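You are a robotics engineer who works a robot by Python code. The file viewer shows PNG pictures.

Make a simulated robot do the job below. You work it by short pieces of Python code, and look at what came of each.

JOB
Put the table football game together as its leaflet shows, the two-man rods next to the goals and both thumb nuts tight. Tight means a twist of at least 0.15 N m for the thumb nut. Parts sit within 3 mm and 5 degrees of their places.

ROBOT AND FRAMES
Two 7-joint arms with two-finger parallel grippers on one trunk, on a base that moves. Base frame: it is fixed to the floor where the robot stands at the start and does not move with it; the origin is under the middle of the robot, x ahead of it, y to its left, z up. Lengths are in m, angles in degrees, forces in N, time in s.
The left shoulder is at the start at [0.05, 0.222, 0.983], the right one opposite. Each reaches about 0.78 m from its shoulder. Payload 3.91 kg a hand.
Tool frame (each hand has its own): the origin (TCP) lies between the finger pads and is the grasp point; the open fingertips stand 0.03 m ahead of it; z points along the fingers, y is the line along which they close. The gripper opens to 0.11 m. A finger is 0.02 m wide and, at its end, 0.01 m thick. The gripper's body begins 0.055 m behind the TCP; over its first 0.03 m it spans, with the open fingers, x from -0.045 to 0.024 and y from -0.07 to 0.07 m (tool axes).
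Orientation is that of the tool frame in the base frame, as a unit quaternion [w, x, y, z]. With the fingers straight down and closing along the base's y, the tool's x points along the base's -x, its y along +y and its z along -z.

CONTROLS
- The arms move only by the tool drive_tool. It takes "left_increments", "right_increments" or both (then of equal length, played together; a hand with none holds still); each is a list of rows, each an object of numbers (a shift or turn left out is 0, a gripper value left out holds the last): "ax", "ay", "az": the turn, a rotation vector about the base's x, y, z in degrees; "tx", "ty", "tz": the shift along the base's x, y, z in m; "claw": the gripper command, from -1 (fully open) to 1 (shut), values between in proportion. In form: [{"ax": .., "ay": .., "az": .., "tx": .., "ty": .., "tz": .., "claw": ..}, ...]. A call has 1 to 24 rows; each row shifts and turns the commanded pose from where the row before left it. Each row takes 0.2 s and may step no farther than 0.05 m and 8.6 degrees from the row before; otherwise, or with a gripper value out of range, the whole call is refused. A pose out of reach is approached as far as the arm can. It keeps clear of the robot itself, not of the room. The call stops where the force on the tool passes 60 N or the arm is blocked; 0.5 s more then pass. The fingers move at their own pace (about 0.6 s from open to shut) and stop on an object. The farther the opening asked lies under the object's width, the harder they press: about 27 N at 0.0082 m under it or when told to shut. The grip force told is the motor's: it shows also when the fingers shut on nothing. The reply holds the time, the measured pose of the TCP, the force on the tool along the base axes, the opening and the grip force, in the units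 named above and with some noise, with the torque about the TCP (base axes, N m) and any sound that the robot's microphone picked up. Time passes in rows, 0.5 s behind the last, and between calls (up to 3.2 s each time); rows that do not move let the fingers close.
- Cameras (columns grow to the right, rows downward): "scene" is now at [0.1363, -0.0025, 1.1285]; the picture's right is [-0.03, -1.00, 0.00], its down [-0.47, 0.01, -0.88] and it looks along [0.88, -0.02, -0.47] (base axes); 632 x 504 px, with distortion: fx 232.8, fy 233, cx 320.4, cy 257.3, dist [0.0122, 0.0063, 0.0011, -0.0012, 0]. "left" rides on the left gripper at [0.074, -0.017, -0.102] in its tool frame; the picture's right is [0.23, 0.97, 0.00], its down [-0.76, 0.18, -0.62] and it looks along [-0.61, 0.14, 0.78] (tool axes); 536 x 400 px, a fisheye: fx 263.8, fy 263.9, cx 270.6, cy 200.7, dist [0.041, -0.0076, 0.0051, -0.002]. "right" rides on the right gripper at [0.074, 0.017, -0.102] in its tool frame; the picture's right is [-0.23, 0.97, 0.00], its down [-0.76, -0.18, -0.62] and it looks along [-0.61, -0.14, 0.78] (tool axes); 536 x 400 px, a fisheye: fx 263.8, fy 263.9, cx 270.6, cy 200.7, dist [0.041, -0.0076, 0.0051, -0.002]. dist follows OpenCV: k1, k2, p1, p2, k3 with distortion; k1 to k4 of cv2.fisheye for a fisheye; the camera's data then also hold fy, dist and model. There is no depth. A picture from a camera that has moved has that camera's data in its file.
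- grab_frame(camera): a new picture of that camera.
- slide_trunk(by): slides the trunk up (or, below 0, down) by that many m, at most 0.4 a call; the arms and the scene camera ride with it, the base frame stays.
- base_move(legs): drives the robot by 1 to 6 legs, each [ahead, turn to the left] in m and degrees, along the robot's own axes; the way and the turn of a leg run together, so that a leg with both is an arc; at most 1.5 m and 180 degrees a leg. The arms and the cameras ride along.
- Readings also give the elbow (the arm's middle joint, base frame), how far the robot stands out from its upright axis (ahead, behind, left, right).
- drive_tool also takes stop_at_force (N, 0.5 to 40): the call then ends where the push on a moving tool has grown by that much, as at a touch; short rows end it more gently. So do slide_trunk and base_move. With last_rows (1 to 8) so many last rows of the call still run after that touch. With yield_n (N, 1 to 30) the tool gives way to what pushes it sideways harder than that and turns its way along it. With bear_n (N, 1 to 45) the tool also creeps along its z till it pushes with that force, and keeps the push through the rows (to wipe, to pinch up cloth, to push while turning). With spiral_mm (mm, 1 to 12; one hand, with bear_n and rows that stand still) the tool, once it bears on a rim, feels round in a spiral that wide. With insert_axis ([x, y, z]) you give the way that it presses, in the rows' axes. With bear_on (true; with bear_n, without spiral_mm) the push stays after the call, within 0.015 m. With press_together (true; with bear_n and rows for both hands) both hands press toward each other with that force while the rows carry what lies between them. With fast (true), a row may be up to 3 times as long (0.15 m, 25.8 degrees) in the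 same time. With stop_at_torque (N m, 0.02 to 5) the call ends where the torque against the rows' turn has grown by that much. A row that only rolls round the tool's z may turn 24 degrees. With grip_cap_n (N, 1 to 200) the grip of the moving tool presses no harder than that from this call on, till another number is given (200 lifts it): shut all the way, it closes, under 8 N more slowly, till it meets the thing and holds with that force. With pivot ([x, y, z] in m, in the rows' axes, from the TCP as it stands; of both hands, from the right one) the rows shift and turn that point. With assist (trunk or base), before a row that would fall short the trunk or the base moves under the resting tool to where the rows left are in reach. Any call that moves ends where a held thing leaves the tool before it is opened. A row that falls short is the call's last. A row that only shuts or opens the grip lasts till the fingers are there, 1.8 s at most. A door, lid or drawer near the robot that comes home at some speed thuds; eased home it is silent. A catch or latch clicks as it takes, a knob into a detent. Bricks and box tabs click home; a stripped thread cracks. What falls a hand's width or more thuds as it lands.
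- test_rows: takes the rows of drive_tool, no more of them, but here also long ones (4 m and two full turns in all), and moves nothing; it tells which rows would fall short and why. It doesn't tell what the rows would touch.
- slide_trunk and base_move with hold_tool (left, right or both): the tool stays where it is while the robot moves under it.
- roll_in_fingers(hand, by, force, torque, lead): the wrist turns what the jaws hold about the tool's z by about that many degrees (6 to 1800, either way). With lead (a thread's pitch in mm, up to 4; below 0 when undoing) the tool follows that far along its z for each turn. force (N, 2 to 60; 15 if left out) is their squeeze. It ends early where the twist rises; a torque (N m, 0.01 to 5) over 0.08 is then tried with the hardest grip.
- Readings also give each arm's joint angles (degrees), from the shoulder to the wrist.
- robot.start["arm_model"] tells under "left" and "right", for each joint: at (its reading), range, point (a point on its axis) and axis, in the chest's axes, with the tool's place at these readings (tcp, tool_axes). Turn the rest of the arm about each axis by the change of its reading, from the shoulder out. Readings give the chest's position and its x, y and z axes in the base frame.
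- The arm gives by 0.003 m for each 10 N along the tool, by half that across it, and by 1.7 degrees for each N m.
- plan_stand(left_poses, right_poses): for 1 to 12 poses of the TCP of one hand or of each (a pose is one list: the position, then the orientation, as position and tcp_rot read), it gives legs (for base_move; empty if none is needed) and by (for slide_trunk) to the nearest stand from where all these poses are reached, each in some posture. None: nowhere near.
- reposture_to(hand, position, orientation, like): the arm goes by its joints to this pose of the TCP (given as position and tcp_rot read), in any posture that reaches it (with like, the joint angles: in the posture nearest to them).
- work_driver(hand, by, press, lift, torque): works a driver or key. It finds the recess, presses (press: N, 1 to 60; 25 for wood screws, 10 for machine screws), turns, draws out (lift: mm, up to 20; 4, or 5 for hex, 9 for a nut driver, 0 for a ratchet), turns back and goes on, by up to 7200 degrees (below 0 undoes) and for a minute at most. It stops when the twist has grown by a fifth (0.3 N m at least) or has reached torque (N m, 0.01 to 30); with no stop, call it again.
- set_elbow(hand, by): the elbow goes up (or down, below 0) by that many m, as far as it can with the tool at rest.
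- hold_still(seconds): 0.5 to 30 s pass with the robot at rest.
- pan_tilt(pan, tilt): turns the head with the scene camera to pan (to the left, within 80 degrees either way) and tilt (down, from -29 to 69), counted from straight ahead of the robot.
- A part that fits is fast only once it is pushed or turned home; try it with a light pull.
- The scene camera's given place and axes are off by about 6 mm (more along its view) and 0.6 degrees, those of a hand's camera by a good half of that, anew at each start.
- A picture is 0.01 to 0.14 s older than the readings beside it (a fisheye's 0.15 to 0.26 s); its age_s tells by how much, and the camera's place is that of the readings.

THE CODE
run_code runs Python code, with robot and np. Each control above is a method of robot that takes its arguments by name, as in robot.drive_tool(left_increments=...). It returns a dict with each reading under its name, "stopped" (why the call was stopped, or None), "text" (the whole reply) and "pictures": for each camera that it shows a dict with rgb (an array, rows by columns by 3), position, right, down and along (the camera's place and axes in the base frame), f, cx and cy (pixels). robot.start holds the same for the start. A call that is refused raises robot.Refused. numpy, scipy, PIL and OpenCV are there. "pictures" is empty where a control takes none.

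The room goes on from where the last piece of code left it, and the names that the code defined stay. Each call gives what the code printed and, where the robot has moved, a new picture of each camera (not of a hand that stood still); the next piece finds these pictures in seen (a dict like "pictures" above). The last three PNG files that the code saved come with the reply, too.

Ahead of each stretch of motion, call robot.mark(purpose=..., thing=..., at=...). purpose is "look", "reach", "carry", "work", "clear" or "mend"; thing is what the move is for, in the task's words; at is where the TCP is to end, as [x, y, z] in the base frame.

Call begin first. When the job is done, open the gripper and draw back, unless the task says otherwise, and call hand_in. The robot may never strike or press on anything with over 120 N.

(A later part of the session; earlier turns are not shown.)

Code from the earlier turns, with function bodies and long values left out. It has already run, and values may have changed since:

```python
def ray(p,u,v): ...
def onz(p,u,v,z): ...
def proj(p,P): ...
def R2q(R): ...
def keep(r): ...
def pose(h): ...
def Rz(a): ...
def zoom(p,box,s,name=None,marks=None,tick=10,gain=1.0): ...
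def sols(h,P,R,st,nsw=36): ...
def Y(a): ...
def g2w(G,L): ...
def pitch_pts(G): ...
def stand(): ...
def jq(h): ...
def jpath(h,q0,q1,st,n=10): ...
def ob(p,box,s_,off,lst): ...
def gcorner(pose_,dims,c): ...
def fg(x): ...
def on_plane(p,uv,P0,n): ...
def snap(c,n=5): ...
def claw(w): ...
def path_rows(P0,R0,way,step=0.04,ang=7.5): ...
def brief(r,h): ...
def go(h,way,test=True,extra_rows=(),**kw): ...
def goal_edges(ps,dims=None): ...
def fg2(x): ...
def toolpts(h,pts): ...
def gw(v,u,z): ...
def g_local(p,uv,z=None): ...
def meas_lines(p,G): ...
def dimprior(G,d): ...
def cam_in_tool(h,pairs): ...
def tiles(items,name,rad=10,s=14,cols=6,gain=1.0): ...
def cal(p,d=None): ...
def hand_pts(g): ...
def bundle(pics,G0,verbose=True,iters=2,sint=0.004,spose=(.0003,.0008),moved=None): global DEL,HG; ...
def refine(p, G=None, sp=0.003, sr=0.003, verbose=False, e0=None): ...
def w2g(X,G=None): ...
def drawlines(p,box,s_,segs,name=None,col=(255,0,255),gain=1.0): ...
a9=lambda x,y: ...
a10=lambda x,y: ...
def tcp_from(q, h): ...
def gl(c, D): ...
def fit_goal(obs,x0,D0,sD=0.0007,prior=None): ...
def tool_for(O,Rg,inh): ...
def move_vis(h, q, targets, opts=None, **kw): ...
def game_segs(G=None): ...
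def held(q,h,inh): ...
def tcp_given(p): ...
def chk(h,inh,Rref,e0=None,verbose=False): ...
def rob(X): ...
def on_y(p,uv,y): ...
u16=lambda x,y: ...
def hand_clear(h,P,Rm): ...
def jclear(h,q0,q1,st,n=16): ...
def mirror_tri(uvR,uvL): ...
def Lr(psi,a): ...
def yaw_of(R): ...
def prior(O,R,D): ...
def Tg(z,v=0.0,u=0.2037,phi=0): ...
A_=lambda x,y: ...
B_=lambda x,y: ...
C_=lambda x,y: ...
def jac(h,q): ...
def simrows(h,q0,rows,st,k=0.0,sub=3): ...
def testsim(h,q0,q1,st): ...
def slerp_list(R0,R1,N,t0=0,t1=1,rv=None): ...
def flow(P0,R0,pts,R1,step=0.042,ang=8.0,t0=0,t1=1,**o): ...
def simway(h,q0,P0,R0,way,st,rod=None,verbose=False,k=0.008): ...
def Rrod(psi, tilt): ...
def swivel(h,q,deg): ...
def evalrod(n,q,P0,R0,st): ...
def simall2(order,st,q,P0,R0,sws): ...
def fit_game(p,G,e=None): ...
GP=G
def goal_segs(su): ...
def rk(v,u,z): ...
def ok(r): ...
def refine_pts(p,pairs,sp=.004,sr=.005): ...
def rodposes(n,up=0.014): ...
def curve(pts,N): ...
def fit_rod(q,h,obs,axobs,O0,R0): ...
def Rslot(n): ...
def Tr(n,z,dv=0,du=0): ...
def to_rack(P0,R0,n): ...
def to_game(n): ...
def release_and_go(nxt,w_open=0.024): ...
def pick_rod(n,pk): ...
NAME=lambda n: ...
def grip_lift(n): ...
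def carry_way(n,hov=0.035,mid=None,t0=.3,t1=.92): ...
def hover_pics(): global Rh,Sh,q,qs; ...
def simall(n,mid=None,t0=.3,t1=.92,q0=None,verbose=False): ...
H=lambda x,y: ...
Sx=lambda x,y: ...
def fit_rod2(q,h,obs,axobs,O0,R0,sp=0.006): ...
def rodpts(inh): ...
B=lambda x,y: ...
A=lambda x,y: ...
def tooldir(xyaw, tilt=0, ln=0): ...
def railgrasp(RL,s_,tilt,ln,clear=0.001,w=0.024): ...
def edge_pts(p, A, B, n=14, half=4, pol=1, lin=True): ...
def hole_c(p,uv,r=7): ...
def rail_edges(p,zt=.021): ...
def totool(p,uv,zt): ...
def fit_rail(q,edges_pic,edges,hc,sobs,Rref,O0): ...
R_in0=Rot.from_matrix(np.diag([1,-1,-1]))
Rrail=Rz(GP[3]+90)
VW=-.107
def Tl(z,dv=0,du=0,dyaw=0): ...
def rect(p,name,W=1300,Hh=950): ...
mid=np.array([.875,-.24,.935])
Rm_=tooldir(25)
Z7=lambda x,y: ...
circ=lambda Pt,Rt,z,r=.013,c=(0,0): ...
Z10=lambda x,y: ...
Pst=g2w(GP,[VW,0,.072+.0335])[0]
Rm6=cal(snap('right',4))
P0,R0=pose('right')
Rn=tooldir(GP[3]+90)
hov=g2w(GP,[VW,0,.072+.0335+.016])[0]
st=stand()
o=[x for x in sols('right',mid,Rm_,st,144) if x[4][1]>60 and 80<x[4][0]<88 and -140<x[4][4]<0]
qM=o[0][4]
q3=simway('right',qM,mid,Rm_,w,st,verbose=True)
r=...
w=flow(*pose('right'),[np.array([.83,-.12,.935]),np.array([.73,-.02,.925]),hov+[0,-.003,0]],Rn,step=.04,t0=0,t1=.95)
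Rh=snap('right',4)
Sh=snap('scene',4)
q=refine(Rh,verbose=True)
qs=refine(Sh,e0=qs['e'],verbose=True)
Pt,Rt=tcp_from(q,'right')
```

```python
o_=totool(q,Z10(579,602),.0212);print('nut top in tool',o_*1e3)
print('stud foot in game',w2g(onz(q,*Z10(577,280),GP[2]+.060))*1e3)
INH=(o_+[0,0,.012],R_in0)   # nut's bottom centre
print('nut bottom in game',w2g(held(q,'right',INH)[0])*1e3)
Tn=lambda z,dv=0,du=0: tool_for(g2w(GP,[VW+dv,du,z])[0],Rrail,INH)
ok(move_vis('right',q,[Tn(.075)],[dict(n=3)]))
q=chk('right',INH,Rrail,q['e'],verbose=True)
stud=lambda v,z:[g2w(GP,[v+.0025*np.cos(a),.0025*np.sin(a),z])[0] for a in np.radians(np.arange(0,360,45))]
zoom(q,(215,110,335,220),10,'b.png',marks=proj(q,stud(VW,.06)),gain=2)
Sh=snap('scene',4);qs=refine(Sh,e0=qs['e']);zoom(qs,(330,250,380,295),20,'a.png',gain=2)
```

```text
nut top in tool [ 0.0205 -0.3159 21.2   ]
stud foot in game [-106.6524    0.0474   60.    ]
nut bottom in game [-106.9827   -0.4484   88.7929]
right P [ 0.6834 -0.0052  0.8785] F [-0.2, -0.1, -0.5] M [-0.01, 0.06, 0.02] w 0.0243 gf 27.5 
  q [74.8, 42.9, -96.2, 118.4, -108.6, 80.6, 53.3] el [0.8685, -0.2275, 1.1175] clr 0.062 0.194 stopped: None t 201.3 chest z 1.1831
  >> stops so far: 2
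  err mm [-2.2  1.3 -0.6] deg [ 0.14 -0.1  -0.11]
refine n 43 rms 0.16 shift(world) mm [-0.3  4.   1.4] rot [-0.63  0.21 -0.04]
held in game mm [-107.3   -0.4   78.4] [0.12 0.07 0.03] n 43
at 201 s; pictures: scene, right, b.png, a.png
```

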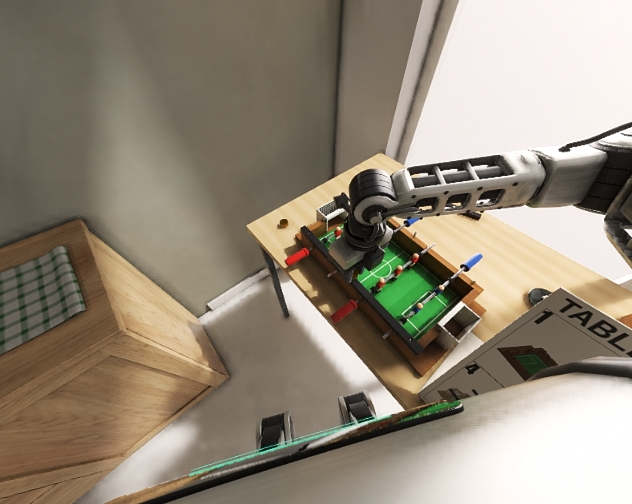

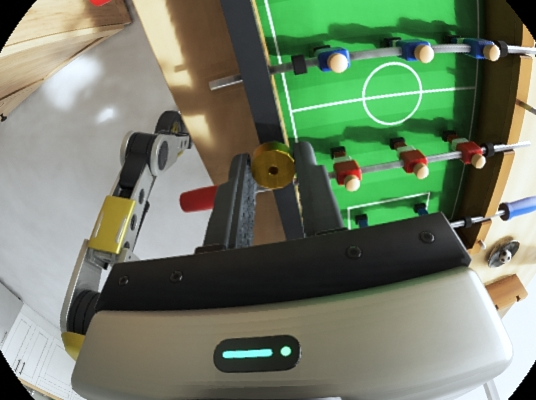

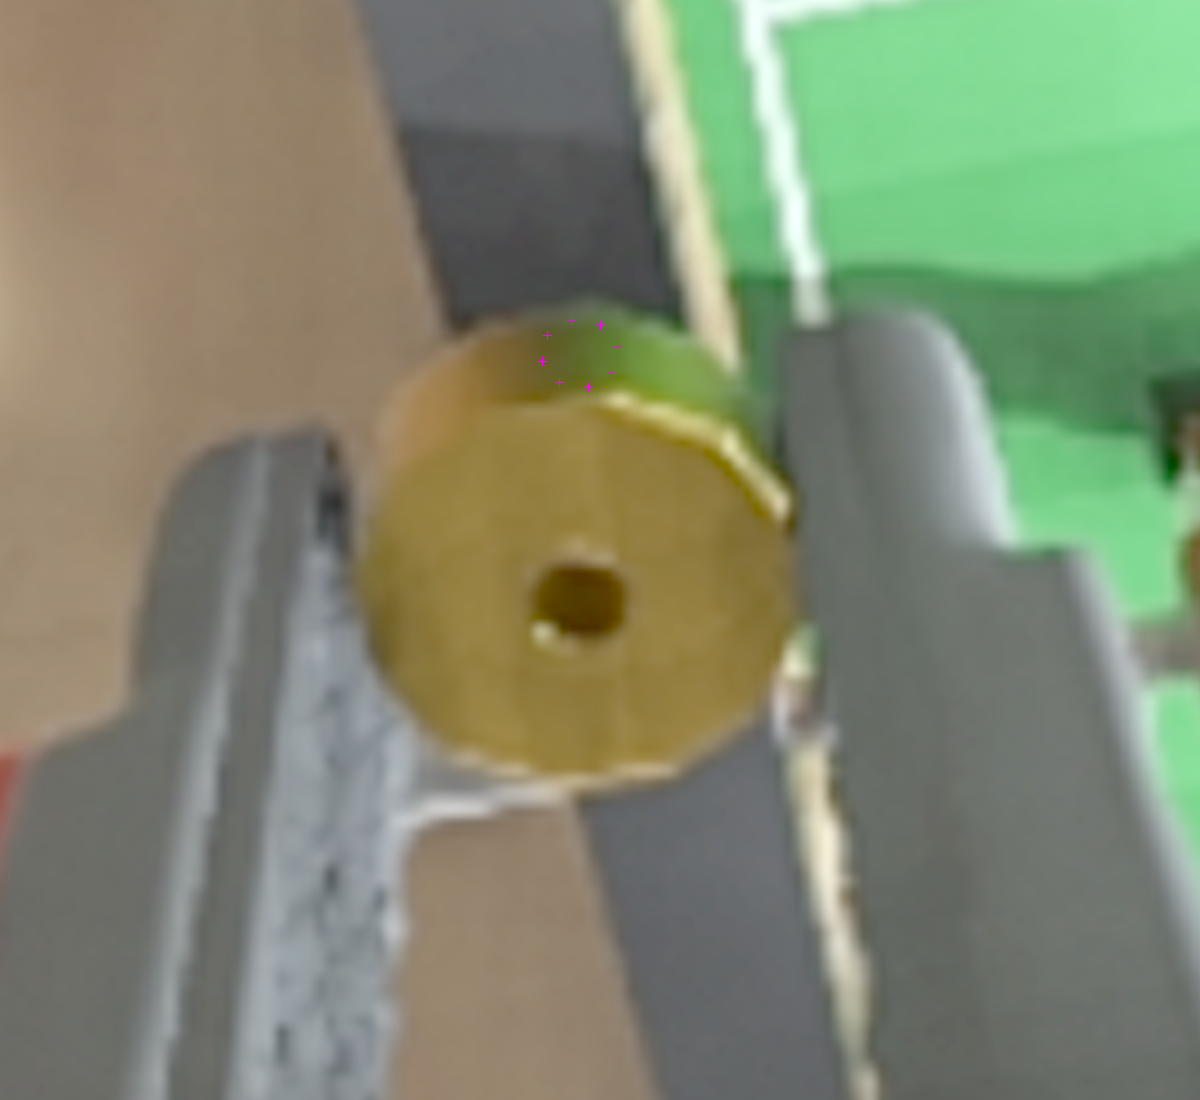

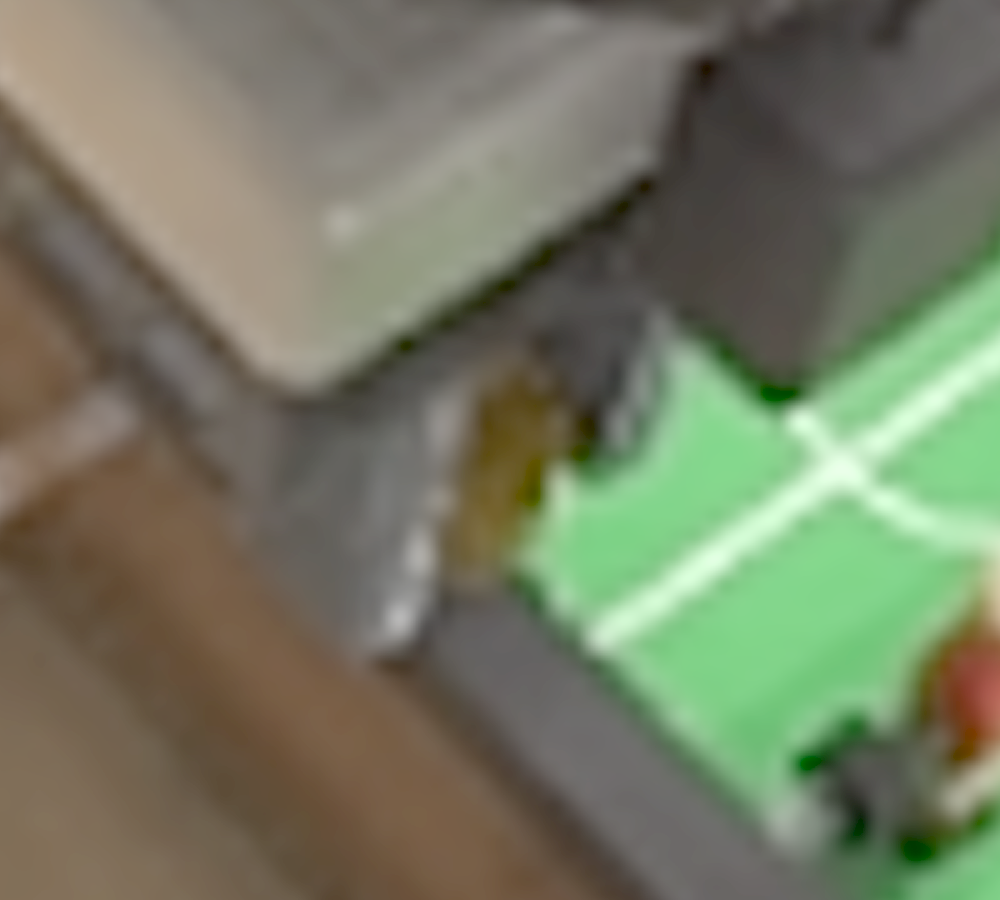

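```python
r=move_vis('right',q,[Tn(.073,dv=.0002),Tn(.061,dv=.0002)],[dict(n=2),dict(n=8)],stop_at_force=3)
print(r['text'][-300:])
q=chk('right',INH,Rrail,q['e'],verbose=True)
zoom(q,(215,110,335,220),10,'b.png',marks=proj(q,stud(VW,.072)),gain=2)
```

```text
right P [ 0.6861 -0.0062  0.8746] F [-0.2, 0.1, -0.7] M [-0.02, 0.01, 0.02] w 0.0243 gf 27.1 
  q [74.3, 42.8, -96.3, 117.9, -109.1, 80.2, 53.1] el [0.8665, -0.2289, 1.1174] clr 0.060 0.195 stopped: stopped in row 4 (right hand): the force on the tool changed by as much as was asked; the commanded pose now lies on the row's line, as far along as the tool got t 202.6 chest z 1.1831
  >> stops so far: 2
  >> stopped in row 4 (right hand): the force on the tool changed by as much as was asked; the commanded pose now lies on the row's line, as far along as the tool got
  err mm [ 2.1 -1.4 13.5] deg [0.13 0.05 0.03]
0.2244, 1.1831]
chest axes: [[0.5589, 0.8292, 0.0], [-0.8292, 0.5589, 0.0], [0.0, 0.0, 1.0]]
head pan, tilt: [-12.0, 55.0]
stops so far: 2
stopped in row 4 (right hand): the force on the tool changed by as much as was asked; the commanded pose now lies on the row's line, as far along as the tool got
refine n 43 rms 0.17 shift(world) mm [-0.4  4.6 -1. ] rot [-0.62  0.2  -0.16]
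held in game mm [-107.     0.4   71.1] [ 0.11  0.08 -0.  ] n 43
at 203 s; pictures: scene, right, b.png
```

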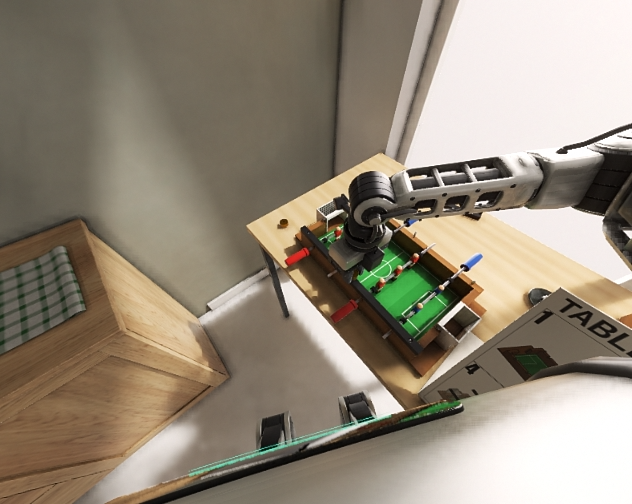

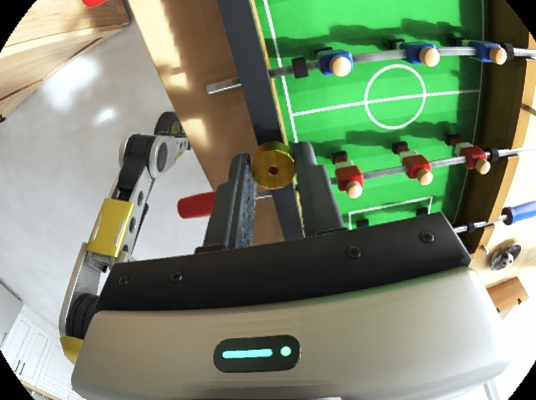

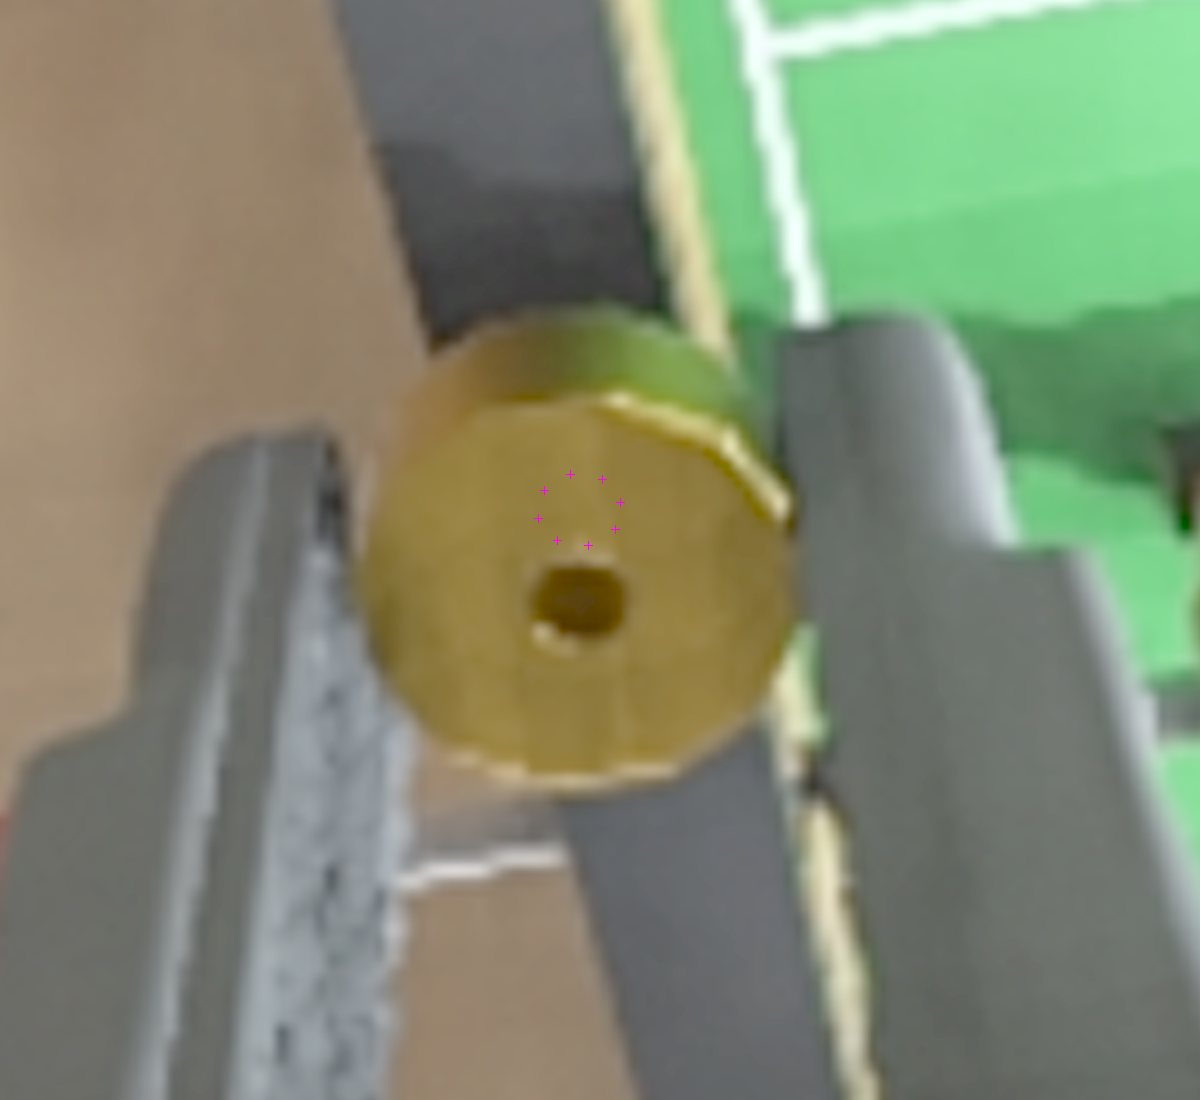

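```python
robot.mark(purpose='work',thing='thumb nut',at=g2w(GP,[VW,0,.060+.0332])[0].tolist())
def rollrows(deg,n):
    z=pose('right')[1].apply([0,0,1])*deg/n;return [dict(ax=z[0],ay=z[1],az=z[2]) for i in range(n)]
z0=pose('right')[0][2]
r=keep(robot.drive_tool(right_increments=[{},{},{}]+rollrows(110,8),bear_n=4));brief(r,'right');print(r['text'][-400:]);print('dz',pose('right')[0][2]-z0)
p=snap('right',3);q=refine(p,verbose=True);O,R_=held(q,'right',INH);print(w2g(O)*1e3)
zoom(q,(215,110,335,220),10,'b.png',marks=proj(q,stud(VW,.072)),gain=1.5)
```

```text
right P [ 0.6847 -0.0043  0.8699] F [-2.3, 2.1, 2.0] M [-0.03, 0.01, 0.02] w 0.0243 gf 27.0 
  q [61.1, 42.3, -82.1, 117.2, -114.7, 88.4, 159.2] el [0.8556, -0.239, 1.074] clr 0.026 0.162 stopped: None t 205.2 chest z 1.1831
  >> stops so far: 2
ow: [0.8556, -0.239, 1.074]
right joints allow a turn about the tool's z of: [30.0, -340.0]
trunk travel left (down, up): [-0.425, 0.058]
robot x, y, heading: [0.3759, -0.2231, 55.8]
stands out: [0.414, 0.293, 0.581, 0.47]
chest position: [0.374, -0.2243, 1.1831]
chest axes: [[0.5589, 0.8292, 0.0001], [-0.8292, 0.5589, -0.0003], [-0.0003, 0.0001, 1.0]]
head pan, tilt: [-12.0, 55.0]
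stops so far: 2
dz -0.0047000000000000375
refine n 47 rms 0.15 shift(world) mm [ 3.4  5.8 -2.8] rot [ 0.4  -0.08  5.64]
[-108.1356    0.4073   64.9005]
at 205 s; pictures: scene, right, b.png
```

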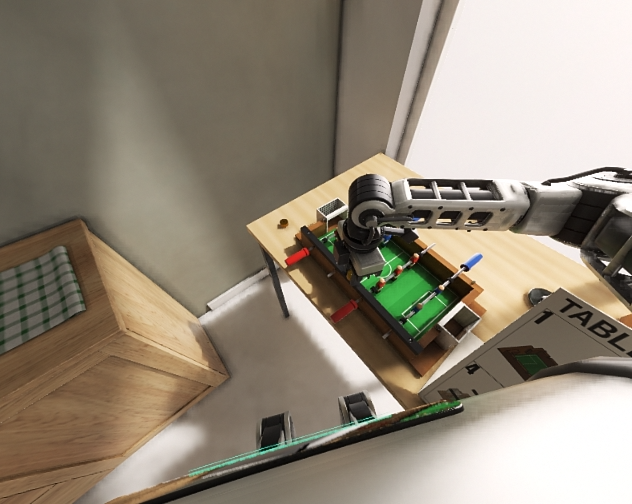

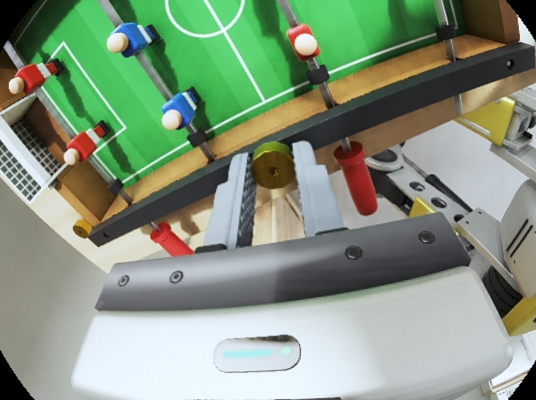

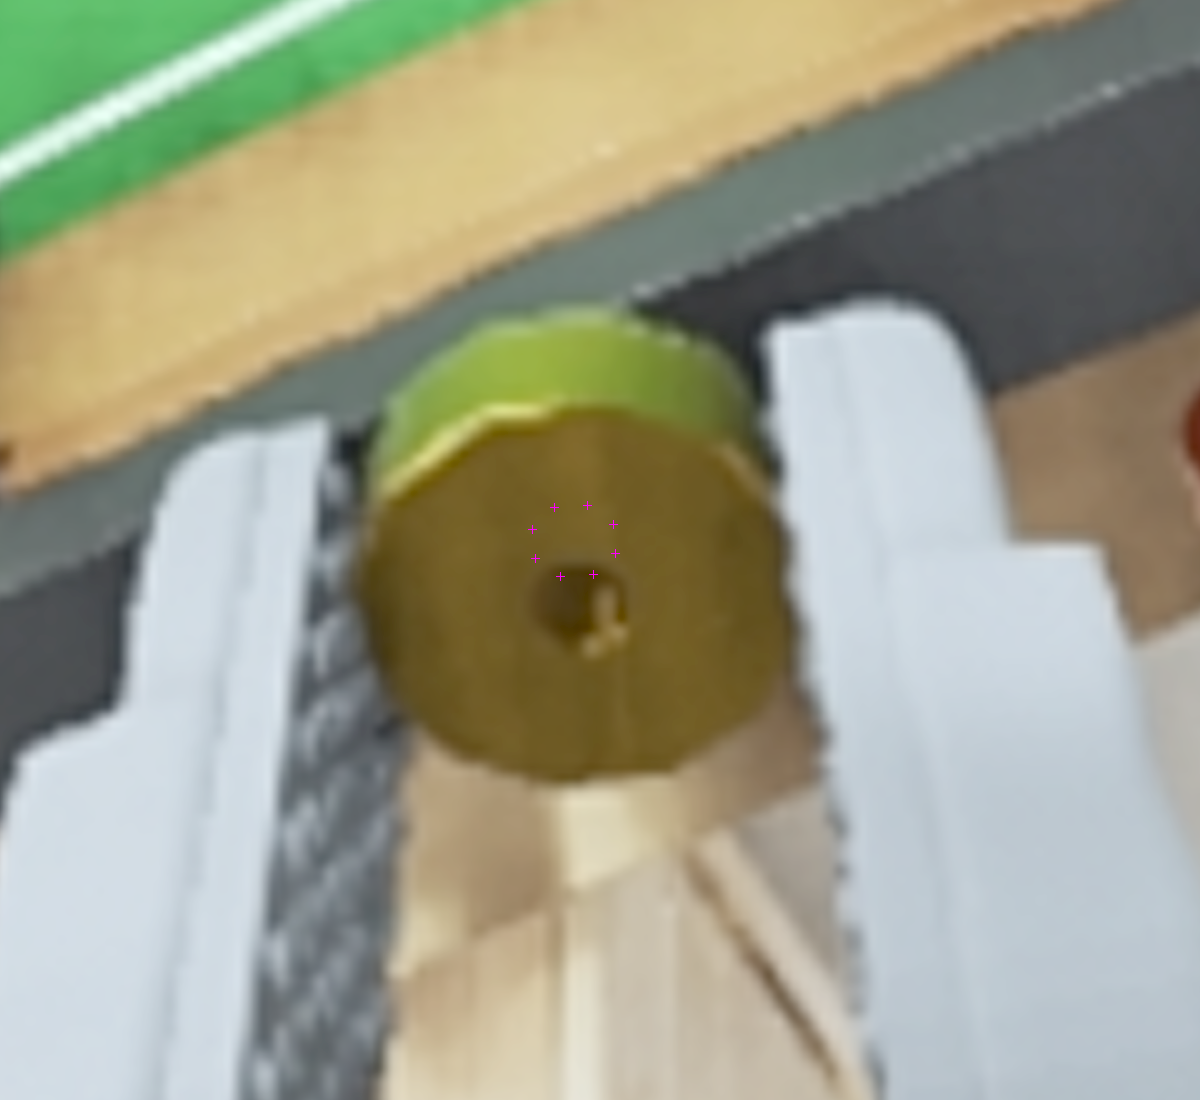

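```python
Sh=snap('scene',4);qs2=refine(Sh,e0=qs['e'],verbose=True)
drawlines(qs2,(270,180,490,390),6,game_segs(),'a.png',gain=1.2)
drawlines(q,(0,0,536,300),2.6,game_segs(),'b.png')
drawlines(cal(p),(0,0,536,300),2.6,game_segs(),'c.png')
Pr,Rr_=pose('right');print(np.degrees(np.arctan2(*Rr_.apply([1,0,0])[[1,0]])),np.degrees(np.arctan2(*tcp_from(cal(p),'right')[1].apply([1,0,0])[[1,0]])),np.degrees(np.arctan2(*tcp_from(q,'right')[1].apply([1,0,0])[[1,0]])))
```

```text
refine n 17 rms 0.04 shift(world) mm [ 0.9  3.7 -0.9] rot [ 0.1  -0.01  0.04]
-29.65299391665873 -29.481721621090788 -23.83985073107061
at 205 s; pictures: a.png, b.png, c.png
```

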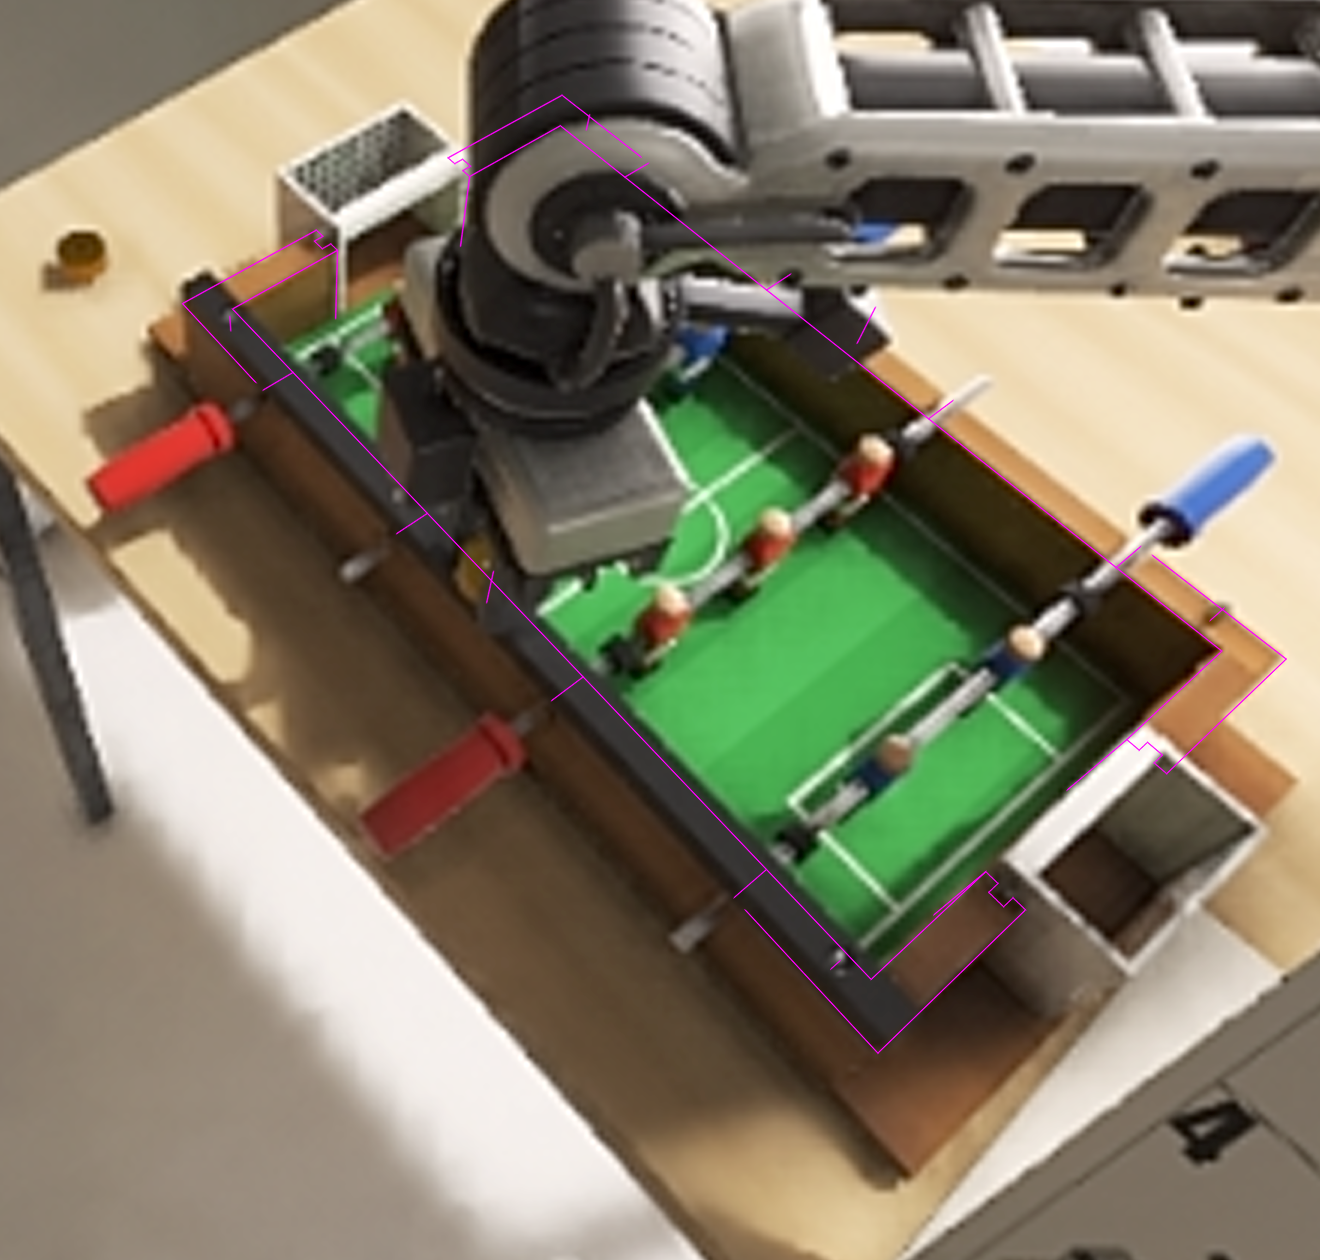

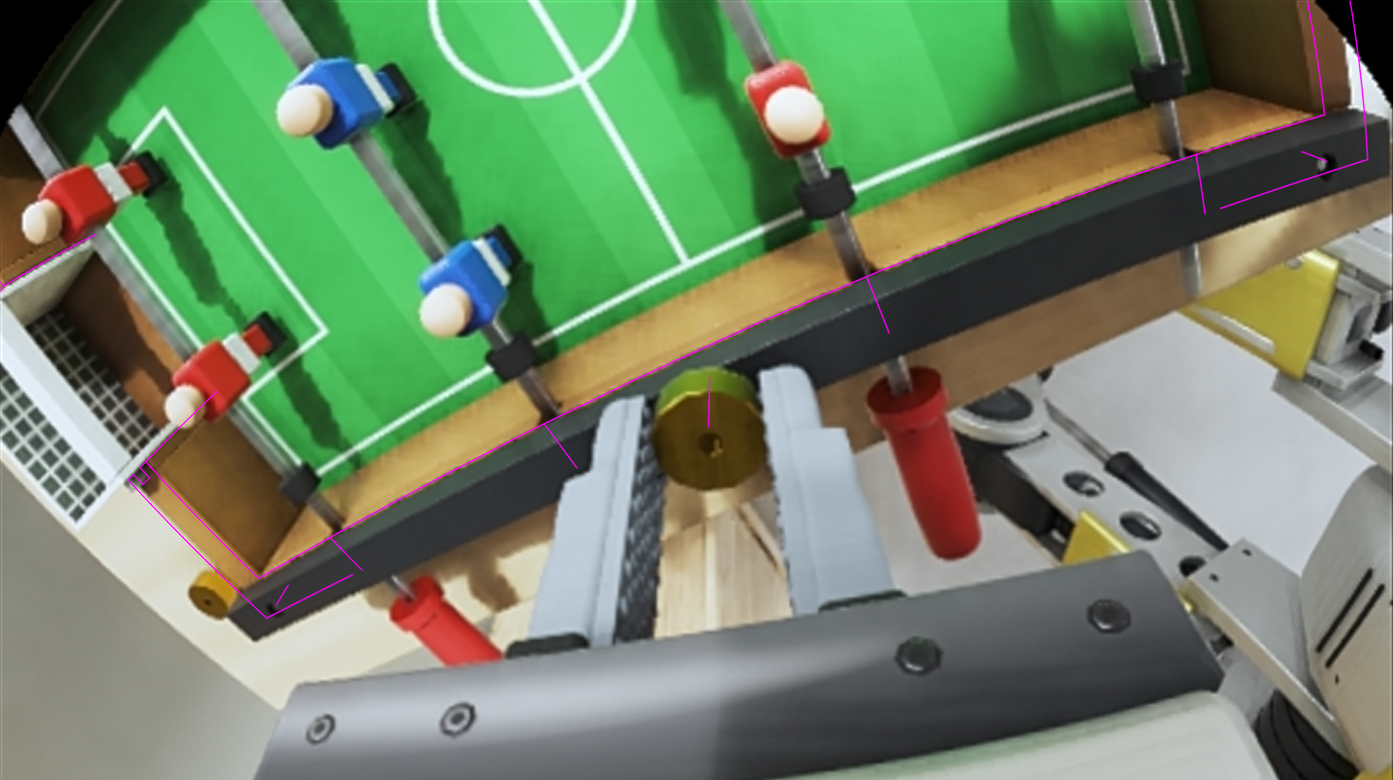

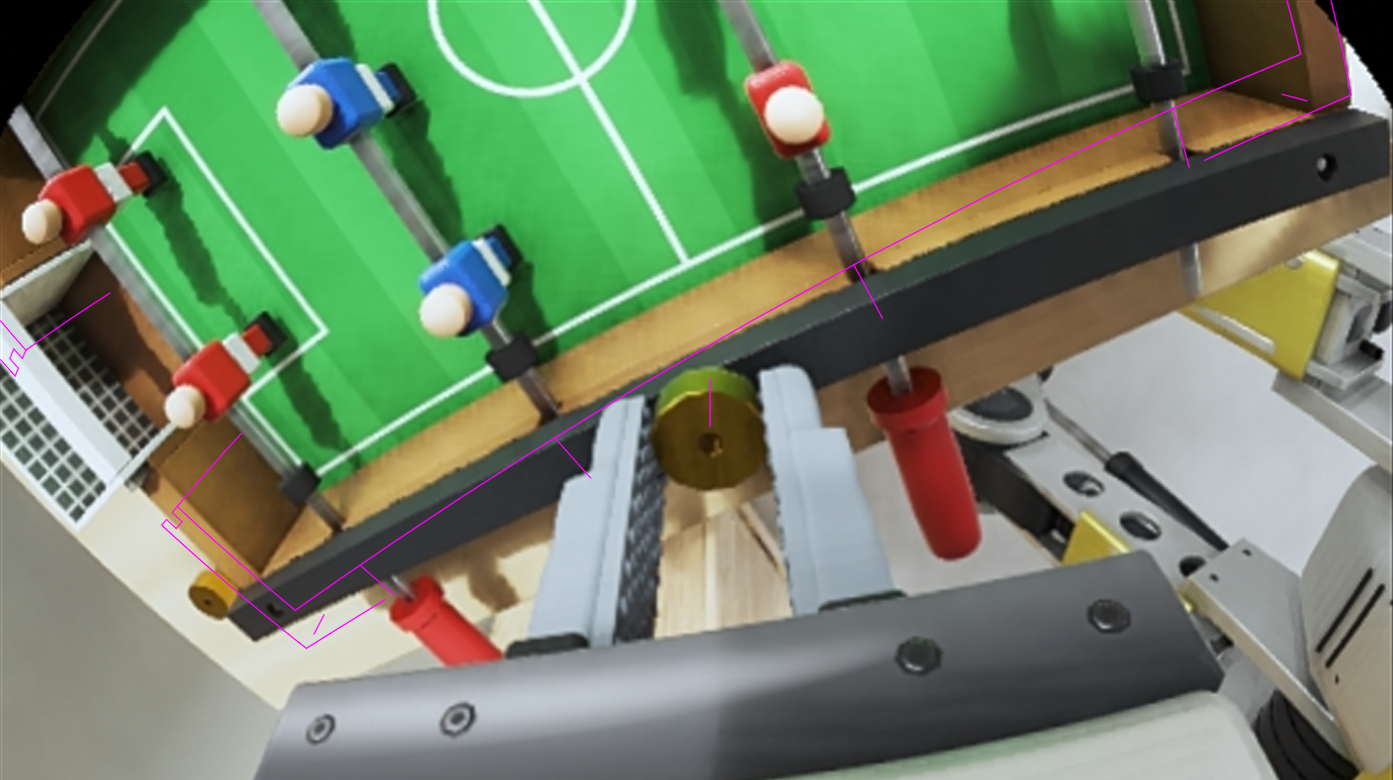

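```python
rows=[dict(claw=claw(.034)),{}]+rollrows(-200,9)
print(robot.test_rows(right_increments=rows)['text'])
r=ok(keep(robot.drive_tool(right_increments=rows)));brief(r,'right')
if r['right elbow'][2]<1.13:
    r=ok(keep(robot.set_elbow(hand='right',by=float(1.15-r['right elbow'][2]))));brief(r,'right')
p=snap('right',3);q=refine(p,verbose=True);Pt,Rt=tcp_from(q,'right');print('axis at nut in game',w2g(Pt+Rt.apply([0,0,.027]))*1e3,Rz(GP[3]).inv().apply(Rt.apply([0,0,1])))
zoom(q,(215,110,335,220),10,'b.png',marks=proj(q,circ(Pt,Rt,.0212)),gain=1.5)
```

```text
every row is in reach
right P [ 0.6855 -0.0043  0.8682] F [0.7, 0.3, 0.5] M [-0.01, -0.01, 0.01] w 0.0334 gf 0.0 
  q [78.8, 41.9, -102.7, 117.1, -107.3, 75.5, -36.2] el [0.8653, -0.2204, 1.1294] clr 0.070 0.182 stopped: None t 208.2 chest z 1.1814
  >> stops so far: 2
Traceback (most recent call last):
  File "code158", line 4, in <module>
    if r['right elbow'][2]<1.13:
       ~^^^^^^^^^^^^^^^
KeyError: 'right elbow'
at 208 s; pictures: scene, right
```

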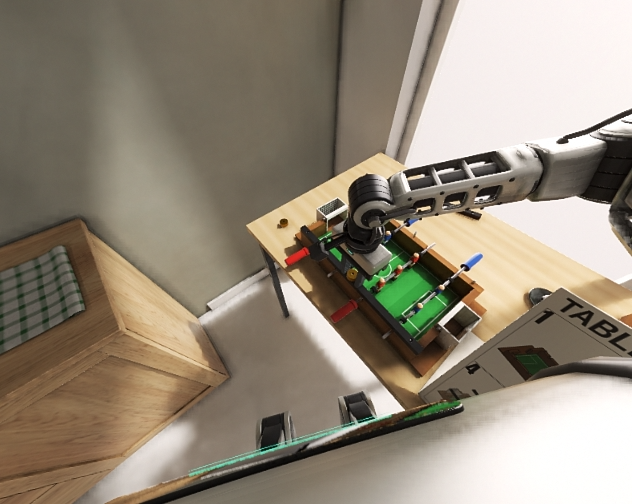

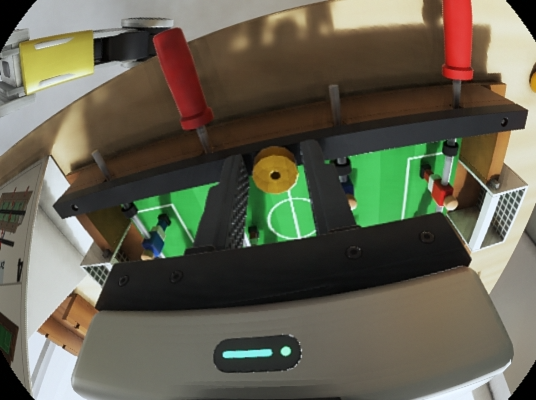

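```python
p=snap('right',3);q=refine(p,verbose=True);Pt,Rt=tcp_from(q,'right');print('axis at nut in game',w2g(Pt+Rt.apply([0,0,.027]))*1e3,Rz(GP[3]).inv().apply(Rt.apply([0,0,1])))
zoom(q,(215,110,335,220),10,'b.png',marks=proj(q,circ(Pt,Rt,.0212)),gain=1.5)
print([k for k in r.keys()])
```

```text
refine n 30 rms 0.09 shift(world) mm [-3.7  1.5  0.2] rot [ 0.01  0.05 -0.37]
axis at nut in game [-109.0807    0.0957   71.3367] [-0.0052  0.0094 -0.9999]
['stopped', 'text', 't', 'left_position', 'left_tcp_rot', 'left_contact_force', 'left_moment', 'left_gripper_width', 'left_gripper_force', 'left_joint angles', 'left_elbow', 'right_position', 'right_tcp_rot', 'right_contact_force', 'right_moment', 'right_gripper_width', 'right_gripper_force', 'right_joint angles', 'right_elbow', "right joints allow a turn about the tool's z of", 'trunk travel left (down, up)', 'robot x, y, heading', 'stands out', 'chest position', 'chest axes', 'head pan, tilt', 'stops so far', 'pictures']
at 208 s; pictures: b.png
```

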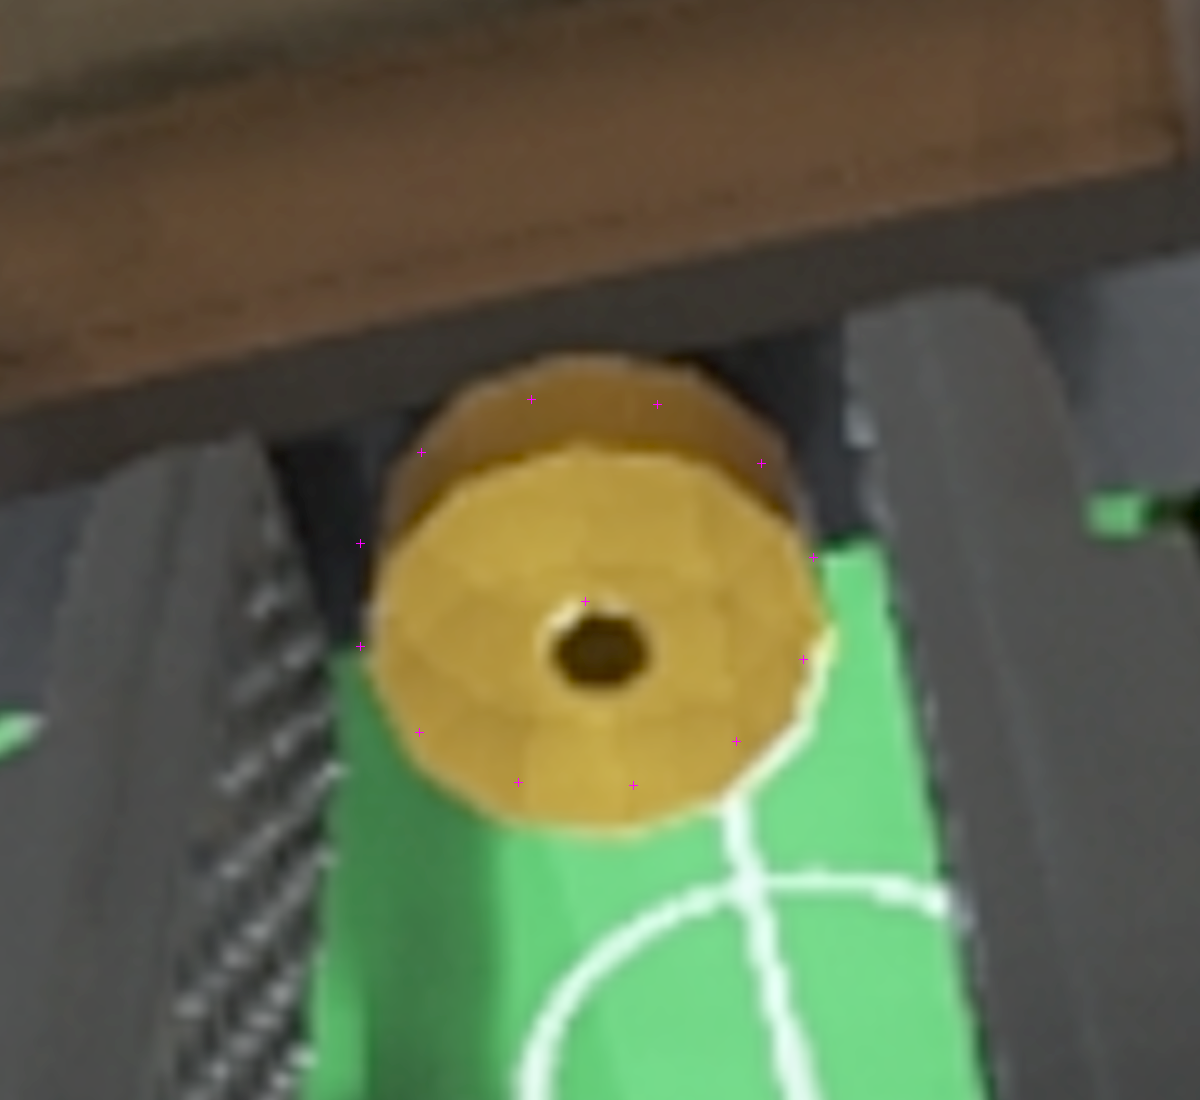

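```python
def nut_on(q,uv,v):
    A_=g2w(GP,[v,0,0])[0];d=ray(q,*uv);o=q['position']
    t=np.linalg.lstsq(d[:2,None],(A_-o)[:2],rcond=None)[0][0];X=o+d*t
    Pt,Rt=tcp_from(q,'right');print('nut top in game',(w2g(X)*1e3).round(1),'in tool',(Rt.inv().apply(X-Pt)*1e3).round(1));return X
X=nut_on(q,Z10(600,650),VW)
for z in(.018,.02,.022): print(z,np.linalg.norm(totool(q,Z10(368,640),z)-totool(q,Z10(834,640),z))*1e3)
```

```text
nut top in game [-106.9    0.4   79.1] in tool [-2.1  0.4 19.2]
0.018 25.696030964318954
0.02 26.11518206019016
0.022 26.534333156061372
at 208 s; pictures: none, as the robot has not moved
```

```python
d=Rz(GP[3]).apply([.0014,0,.0014])
r=ok(keep(robot.drive_tool(right_increments=[dict(tx=d[0],ty=d[1],tz=d[2])])));brief(r,'right')
r=keep(robot.roll_in_fingers(hand='right',by=720,force=15,torque=0.22,lead=1.0));brief(r,'right');print(r['text'][-500:])
p=snap('right',3);q=refine(p,verbose=True);Pt,Rt=tcp_from(q,'right');print('axis at nut in game',w2g(Pt+Rt.apply([0,0,.027]))*1e3)
zoom(q,(215,110,335,220),10,'b.png',marks=proj(q,circ(Pt,Rt,.0212)),gain=1.5)
Sh=snap('scene',4);qs2=refine(Sh,e0=qs['e'],verbose=True);drawlines(qs2,(270,180,490,390),6,game_segs(),'a.png',gain=1.2)
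```

```text
right P [ 0.6864 -0.0047  0.8693] F [0.7, 0.1, 1.1] M [0.0, -0.01, -0.02] w 0.0334 gf 0.0 
  q [79.0, 42.3, -102.5, 117.3, -107.0, 75.6, -36.5] el [0.87, -0.2228, 1.1347] clr 0.070 0.181 stopped: None t 208.8 chest z 1.1814
  >> stops so far: 2
right P [ 0.6863 -0.0041  0.8687] F [-0.2, -1.0, 0.2] M [0.01, 0.01, -0.05] w 0.0399 gf 0.1 
  q [43.5, 38.4, -61.6, 117.1, -123.8, 100.4, 131.8] el [0.8271, -0.2588, 1.0113] clr -0.027 0.183 stopped: None t 245.6 chest z 1.1824
  >> left_mean force: [0.21, -0.14, -0.11]
  >> right_mean force: [-0.42, -0.06, -0.14]
  >> the right upper arm leant on something, up to 35 N
  >> hardest press of base, trunk or arm so far: 35 N
  >> stops so far: 2
  >> fingers rolled: 720.0
  >> strokes: 5
23.8, 100.4, 131.8]
right_elbow: [0.8271, -0.2588, 1.0113]
the right upper arm leant on something, up to 35 N
trunk travel left (down, up): [-0.424, 0.058]
robot x, y, heading: [0.3759, -0.2231, 55.8]
stands out: [0.418, 0.293, 0.582, 0.462]
chest position: [0.3732, -0.2231, 1.1824]
chest axes: [[0.559, 0.8292, 0.0002], [-0.8292, 0.559, -0.0013], [-0.0012, 0.0006, 1.0]]
head pan, tilt: [-12.0, 55.0]
hardest press of base, trunk or arm so far: 35 N
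stops so far: 2
fingers rolled: 720.0
strokes: 5
refine n 37 rms 0.19 shift(world) mm [-2.4  0.7 -1.7] rot [ 0.06 -0.01  0.05]
axis at nut in game [-106.0747    1.4182   71.1334]
refine n 12 rms 0.05 shift(world) mm [ 0.9  3.8 -0.6] rot [ 0.11 -0.01  0.05]
at 246 s; hardest press of base, trunk or arm so far: 35 N; pictures: scene, right, b.png, a.png
```

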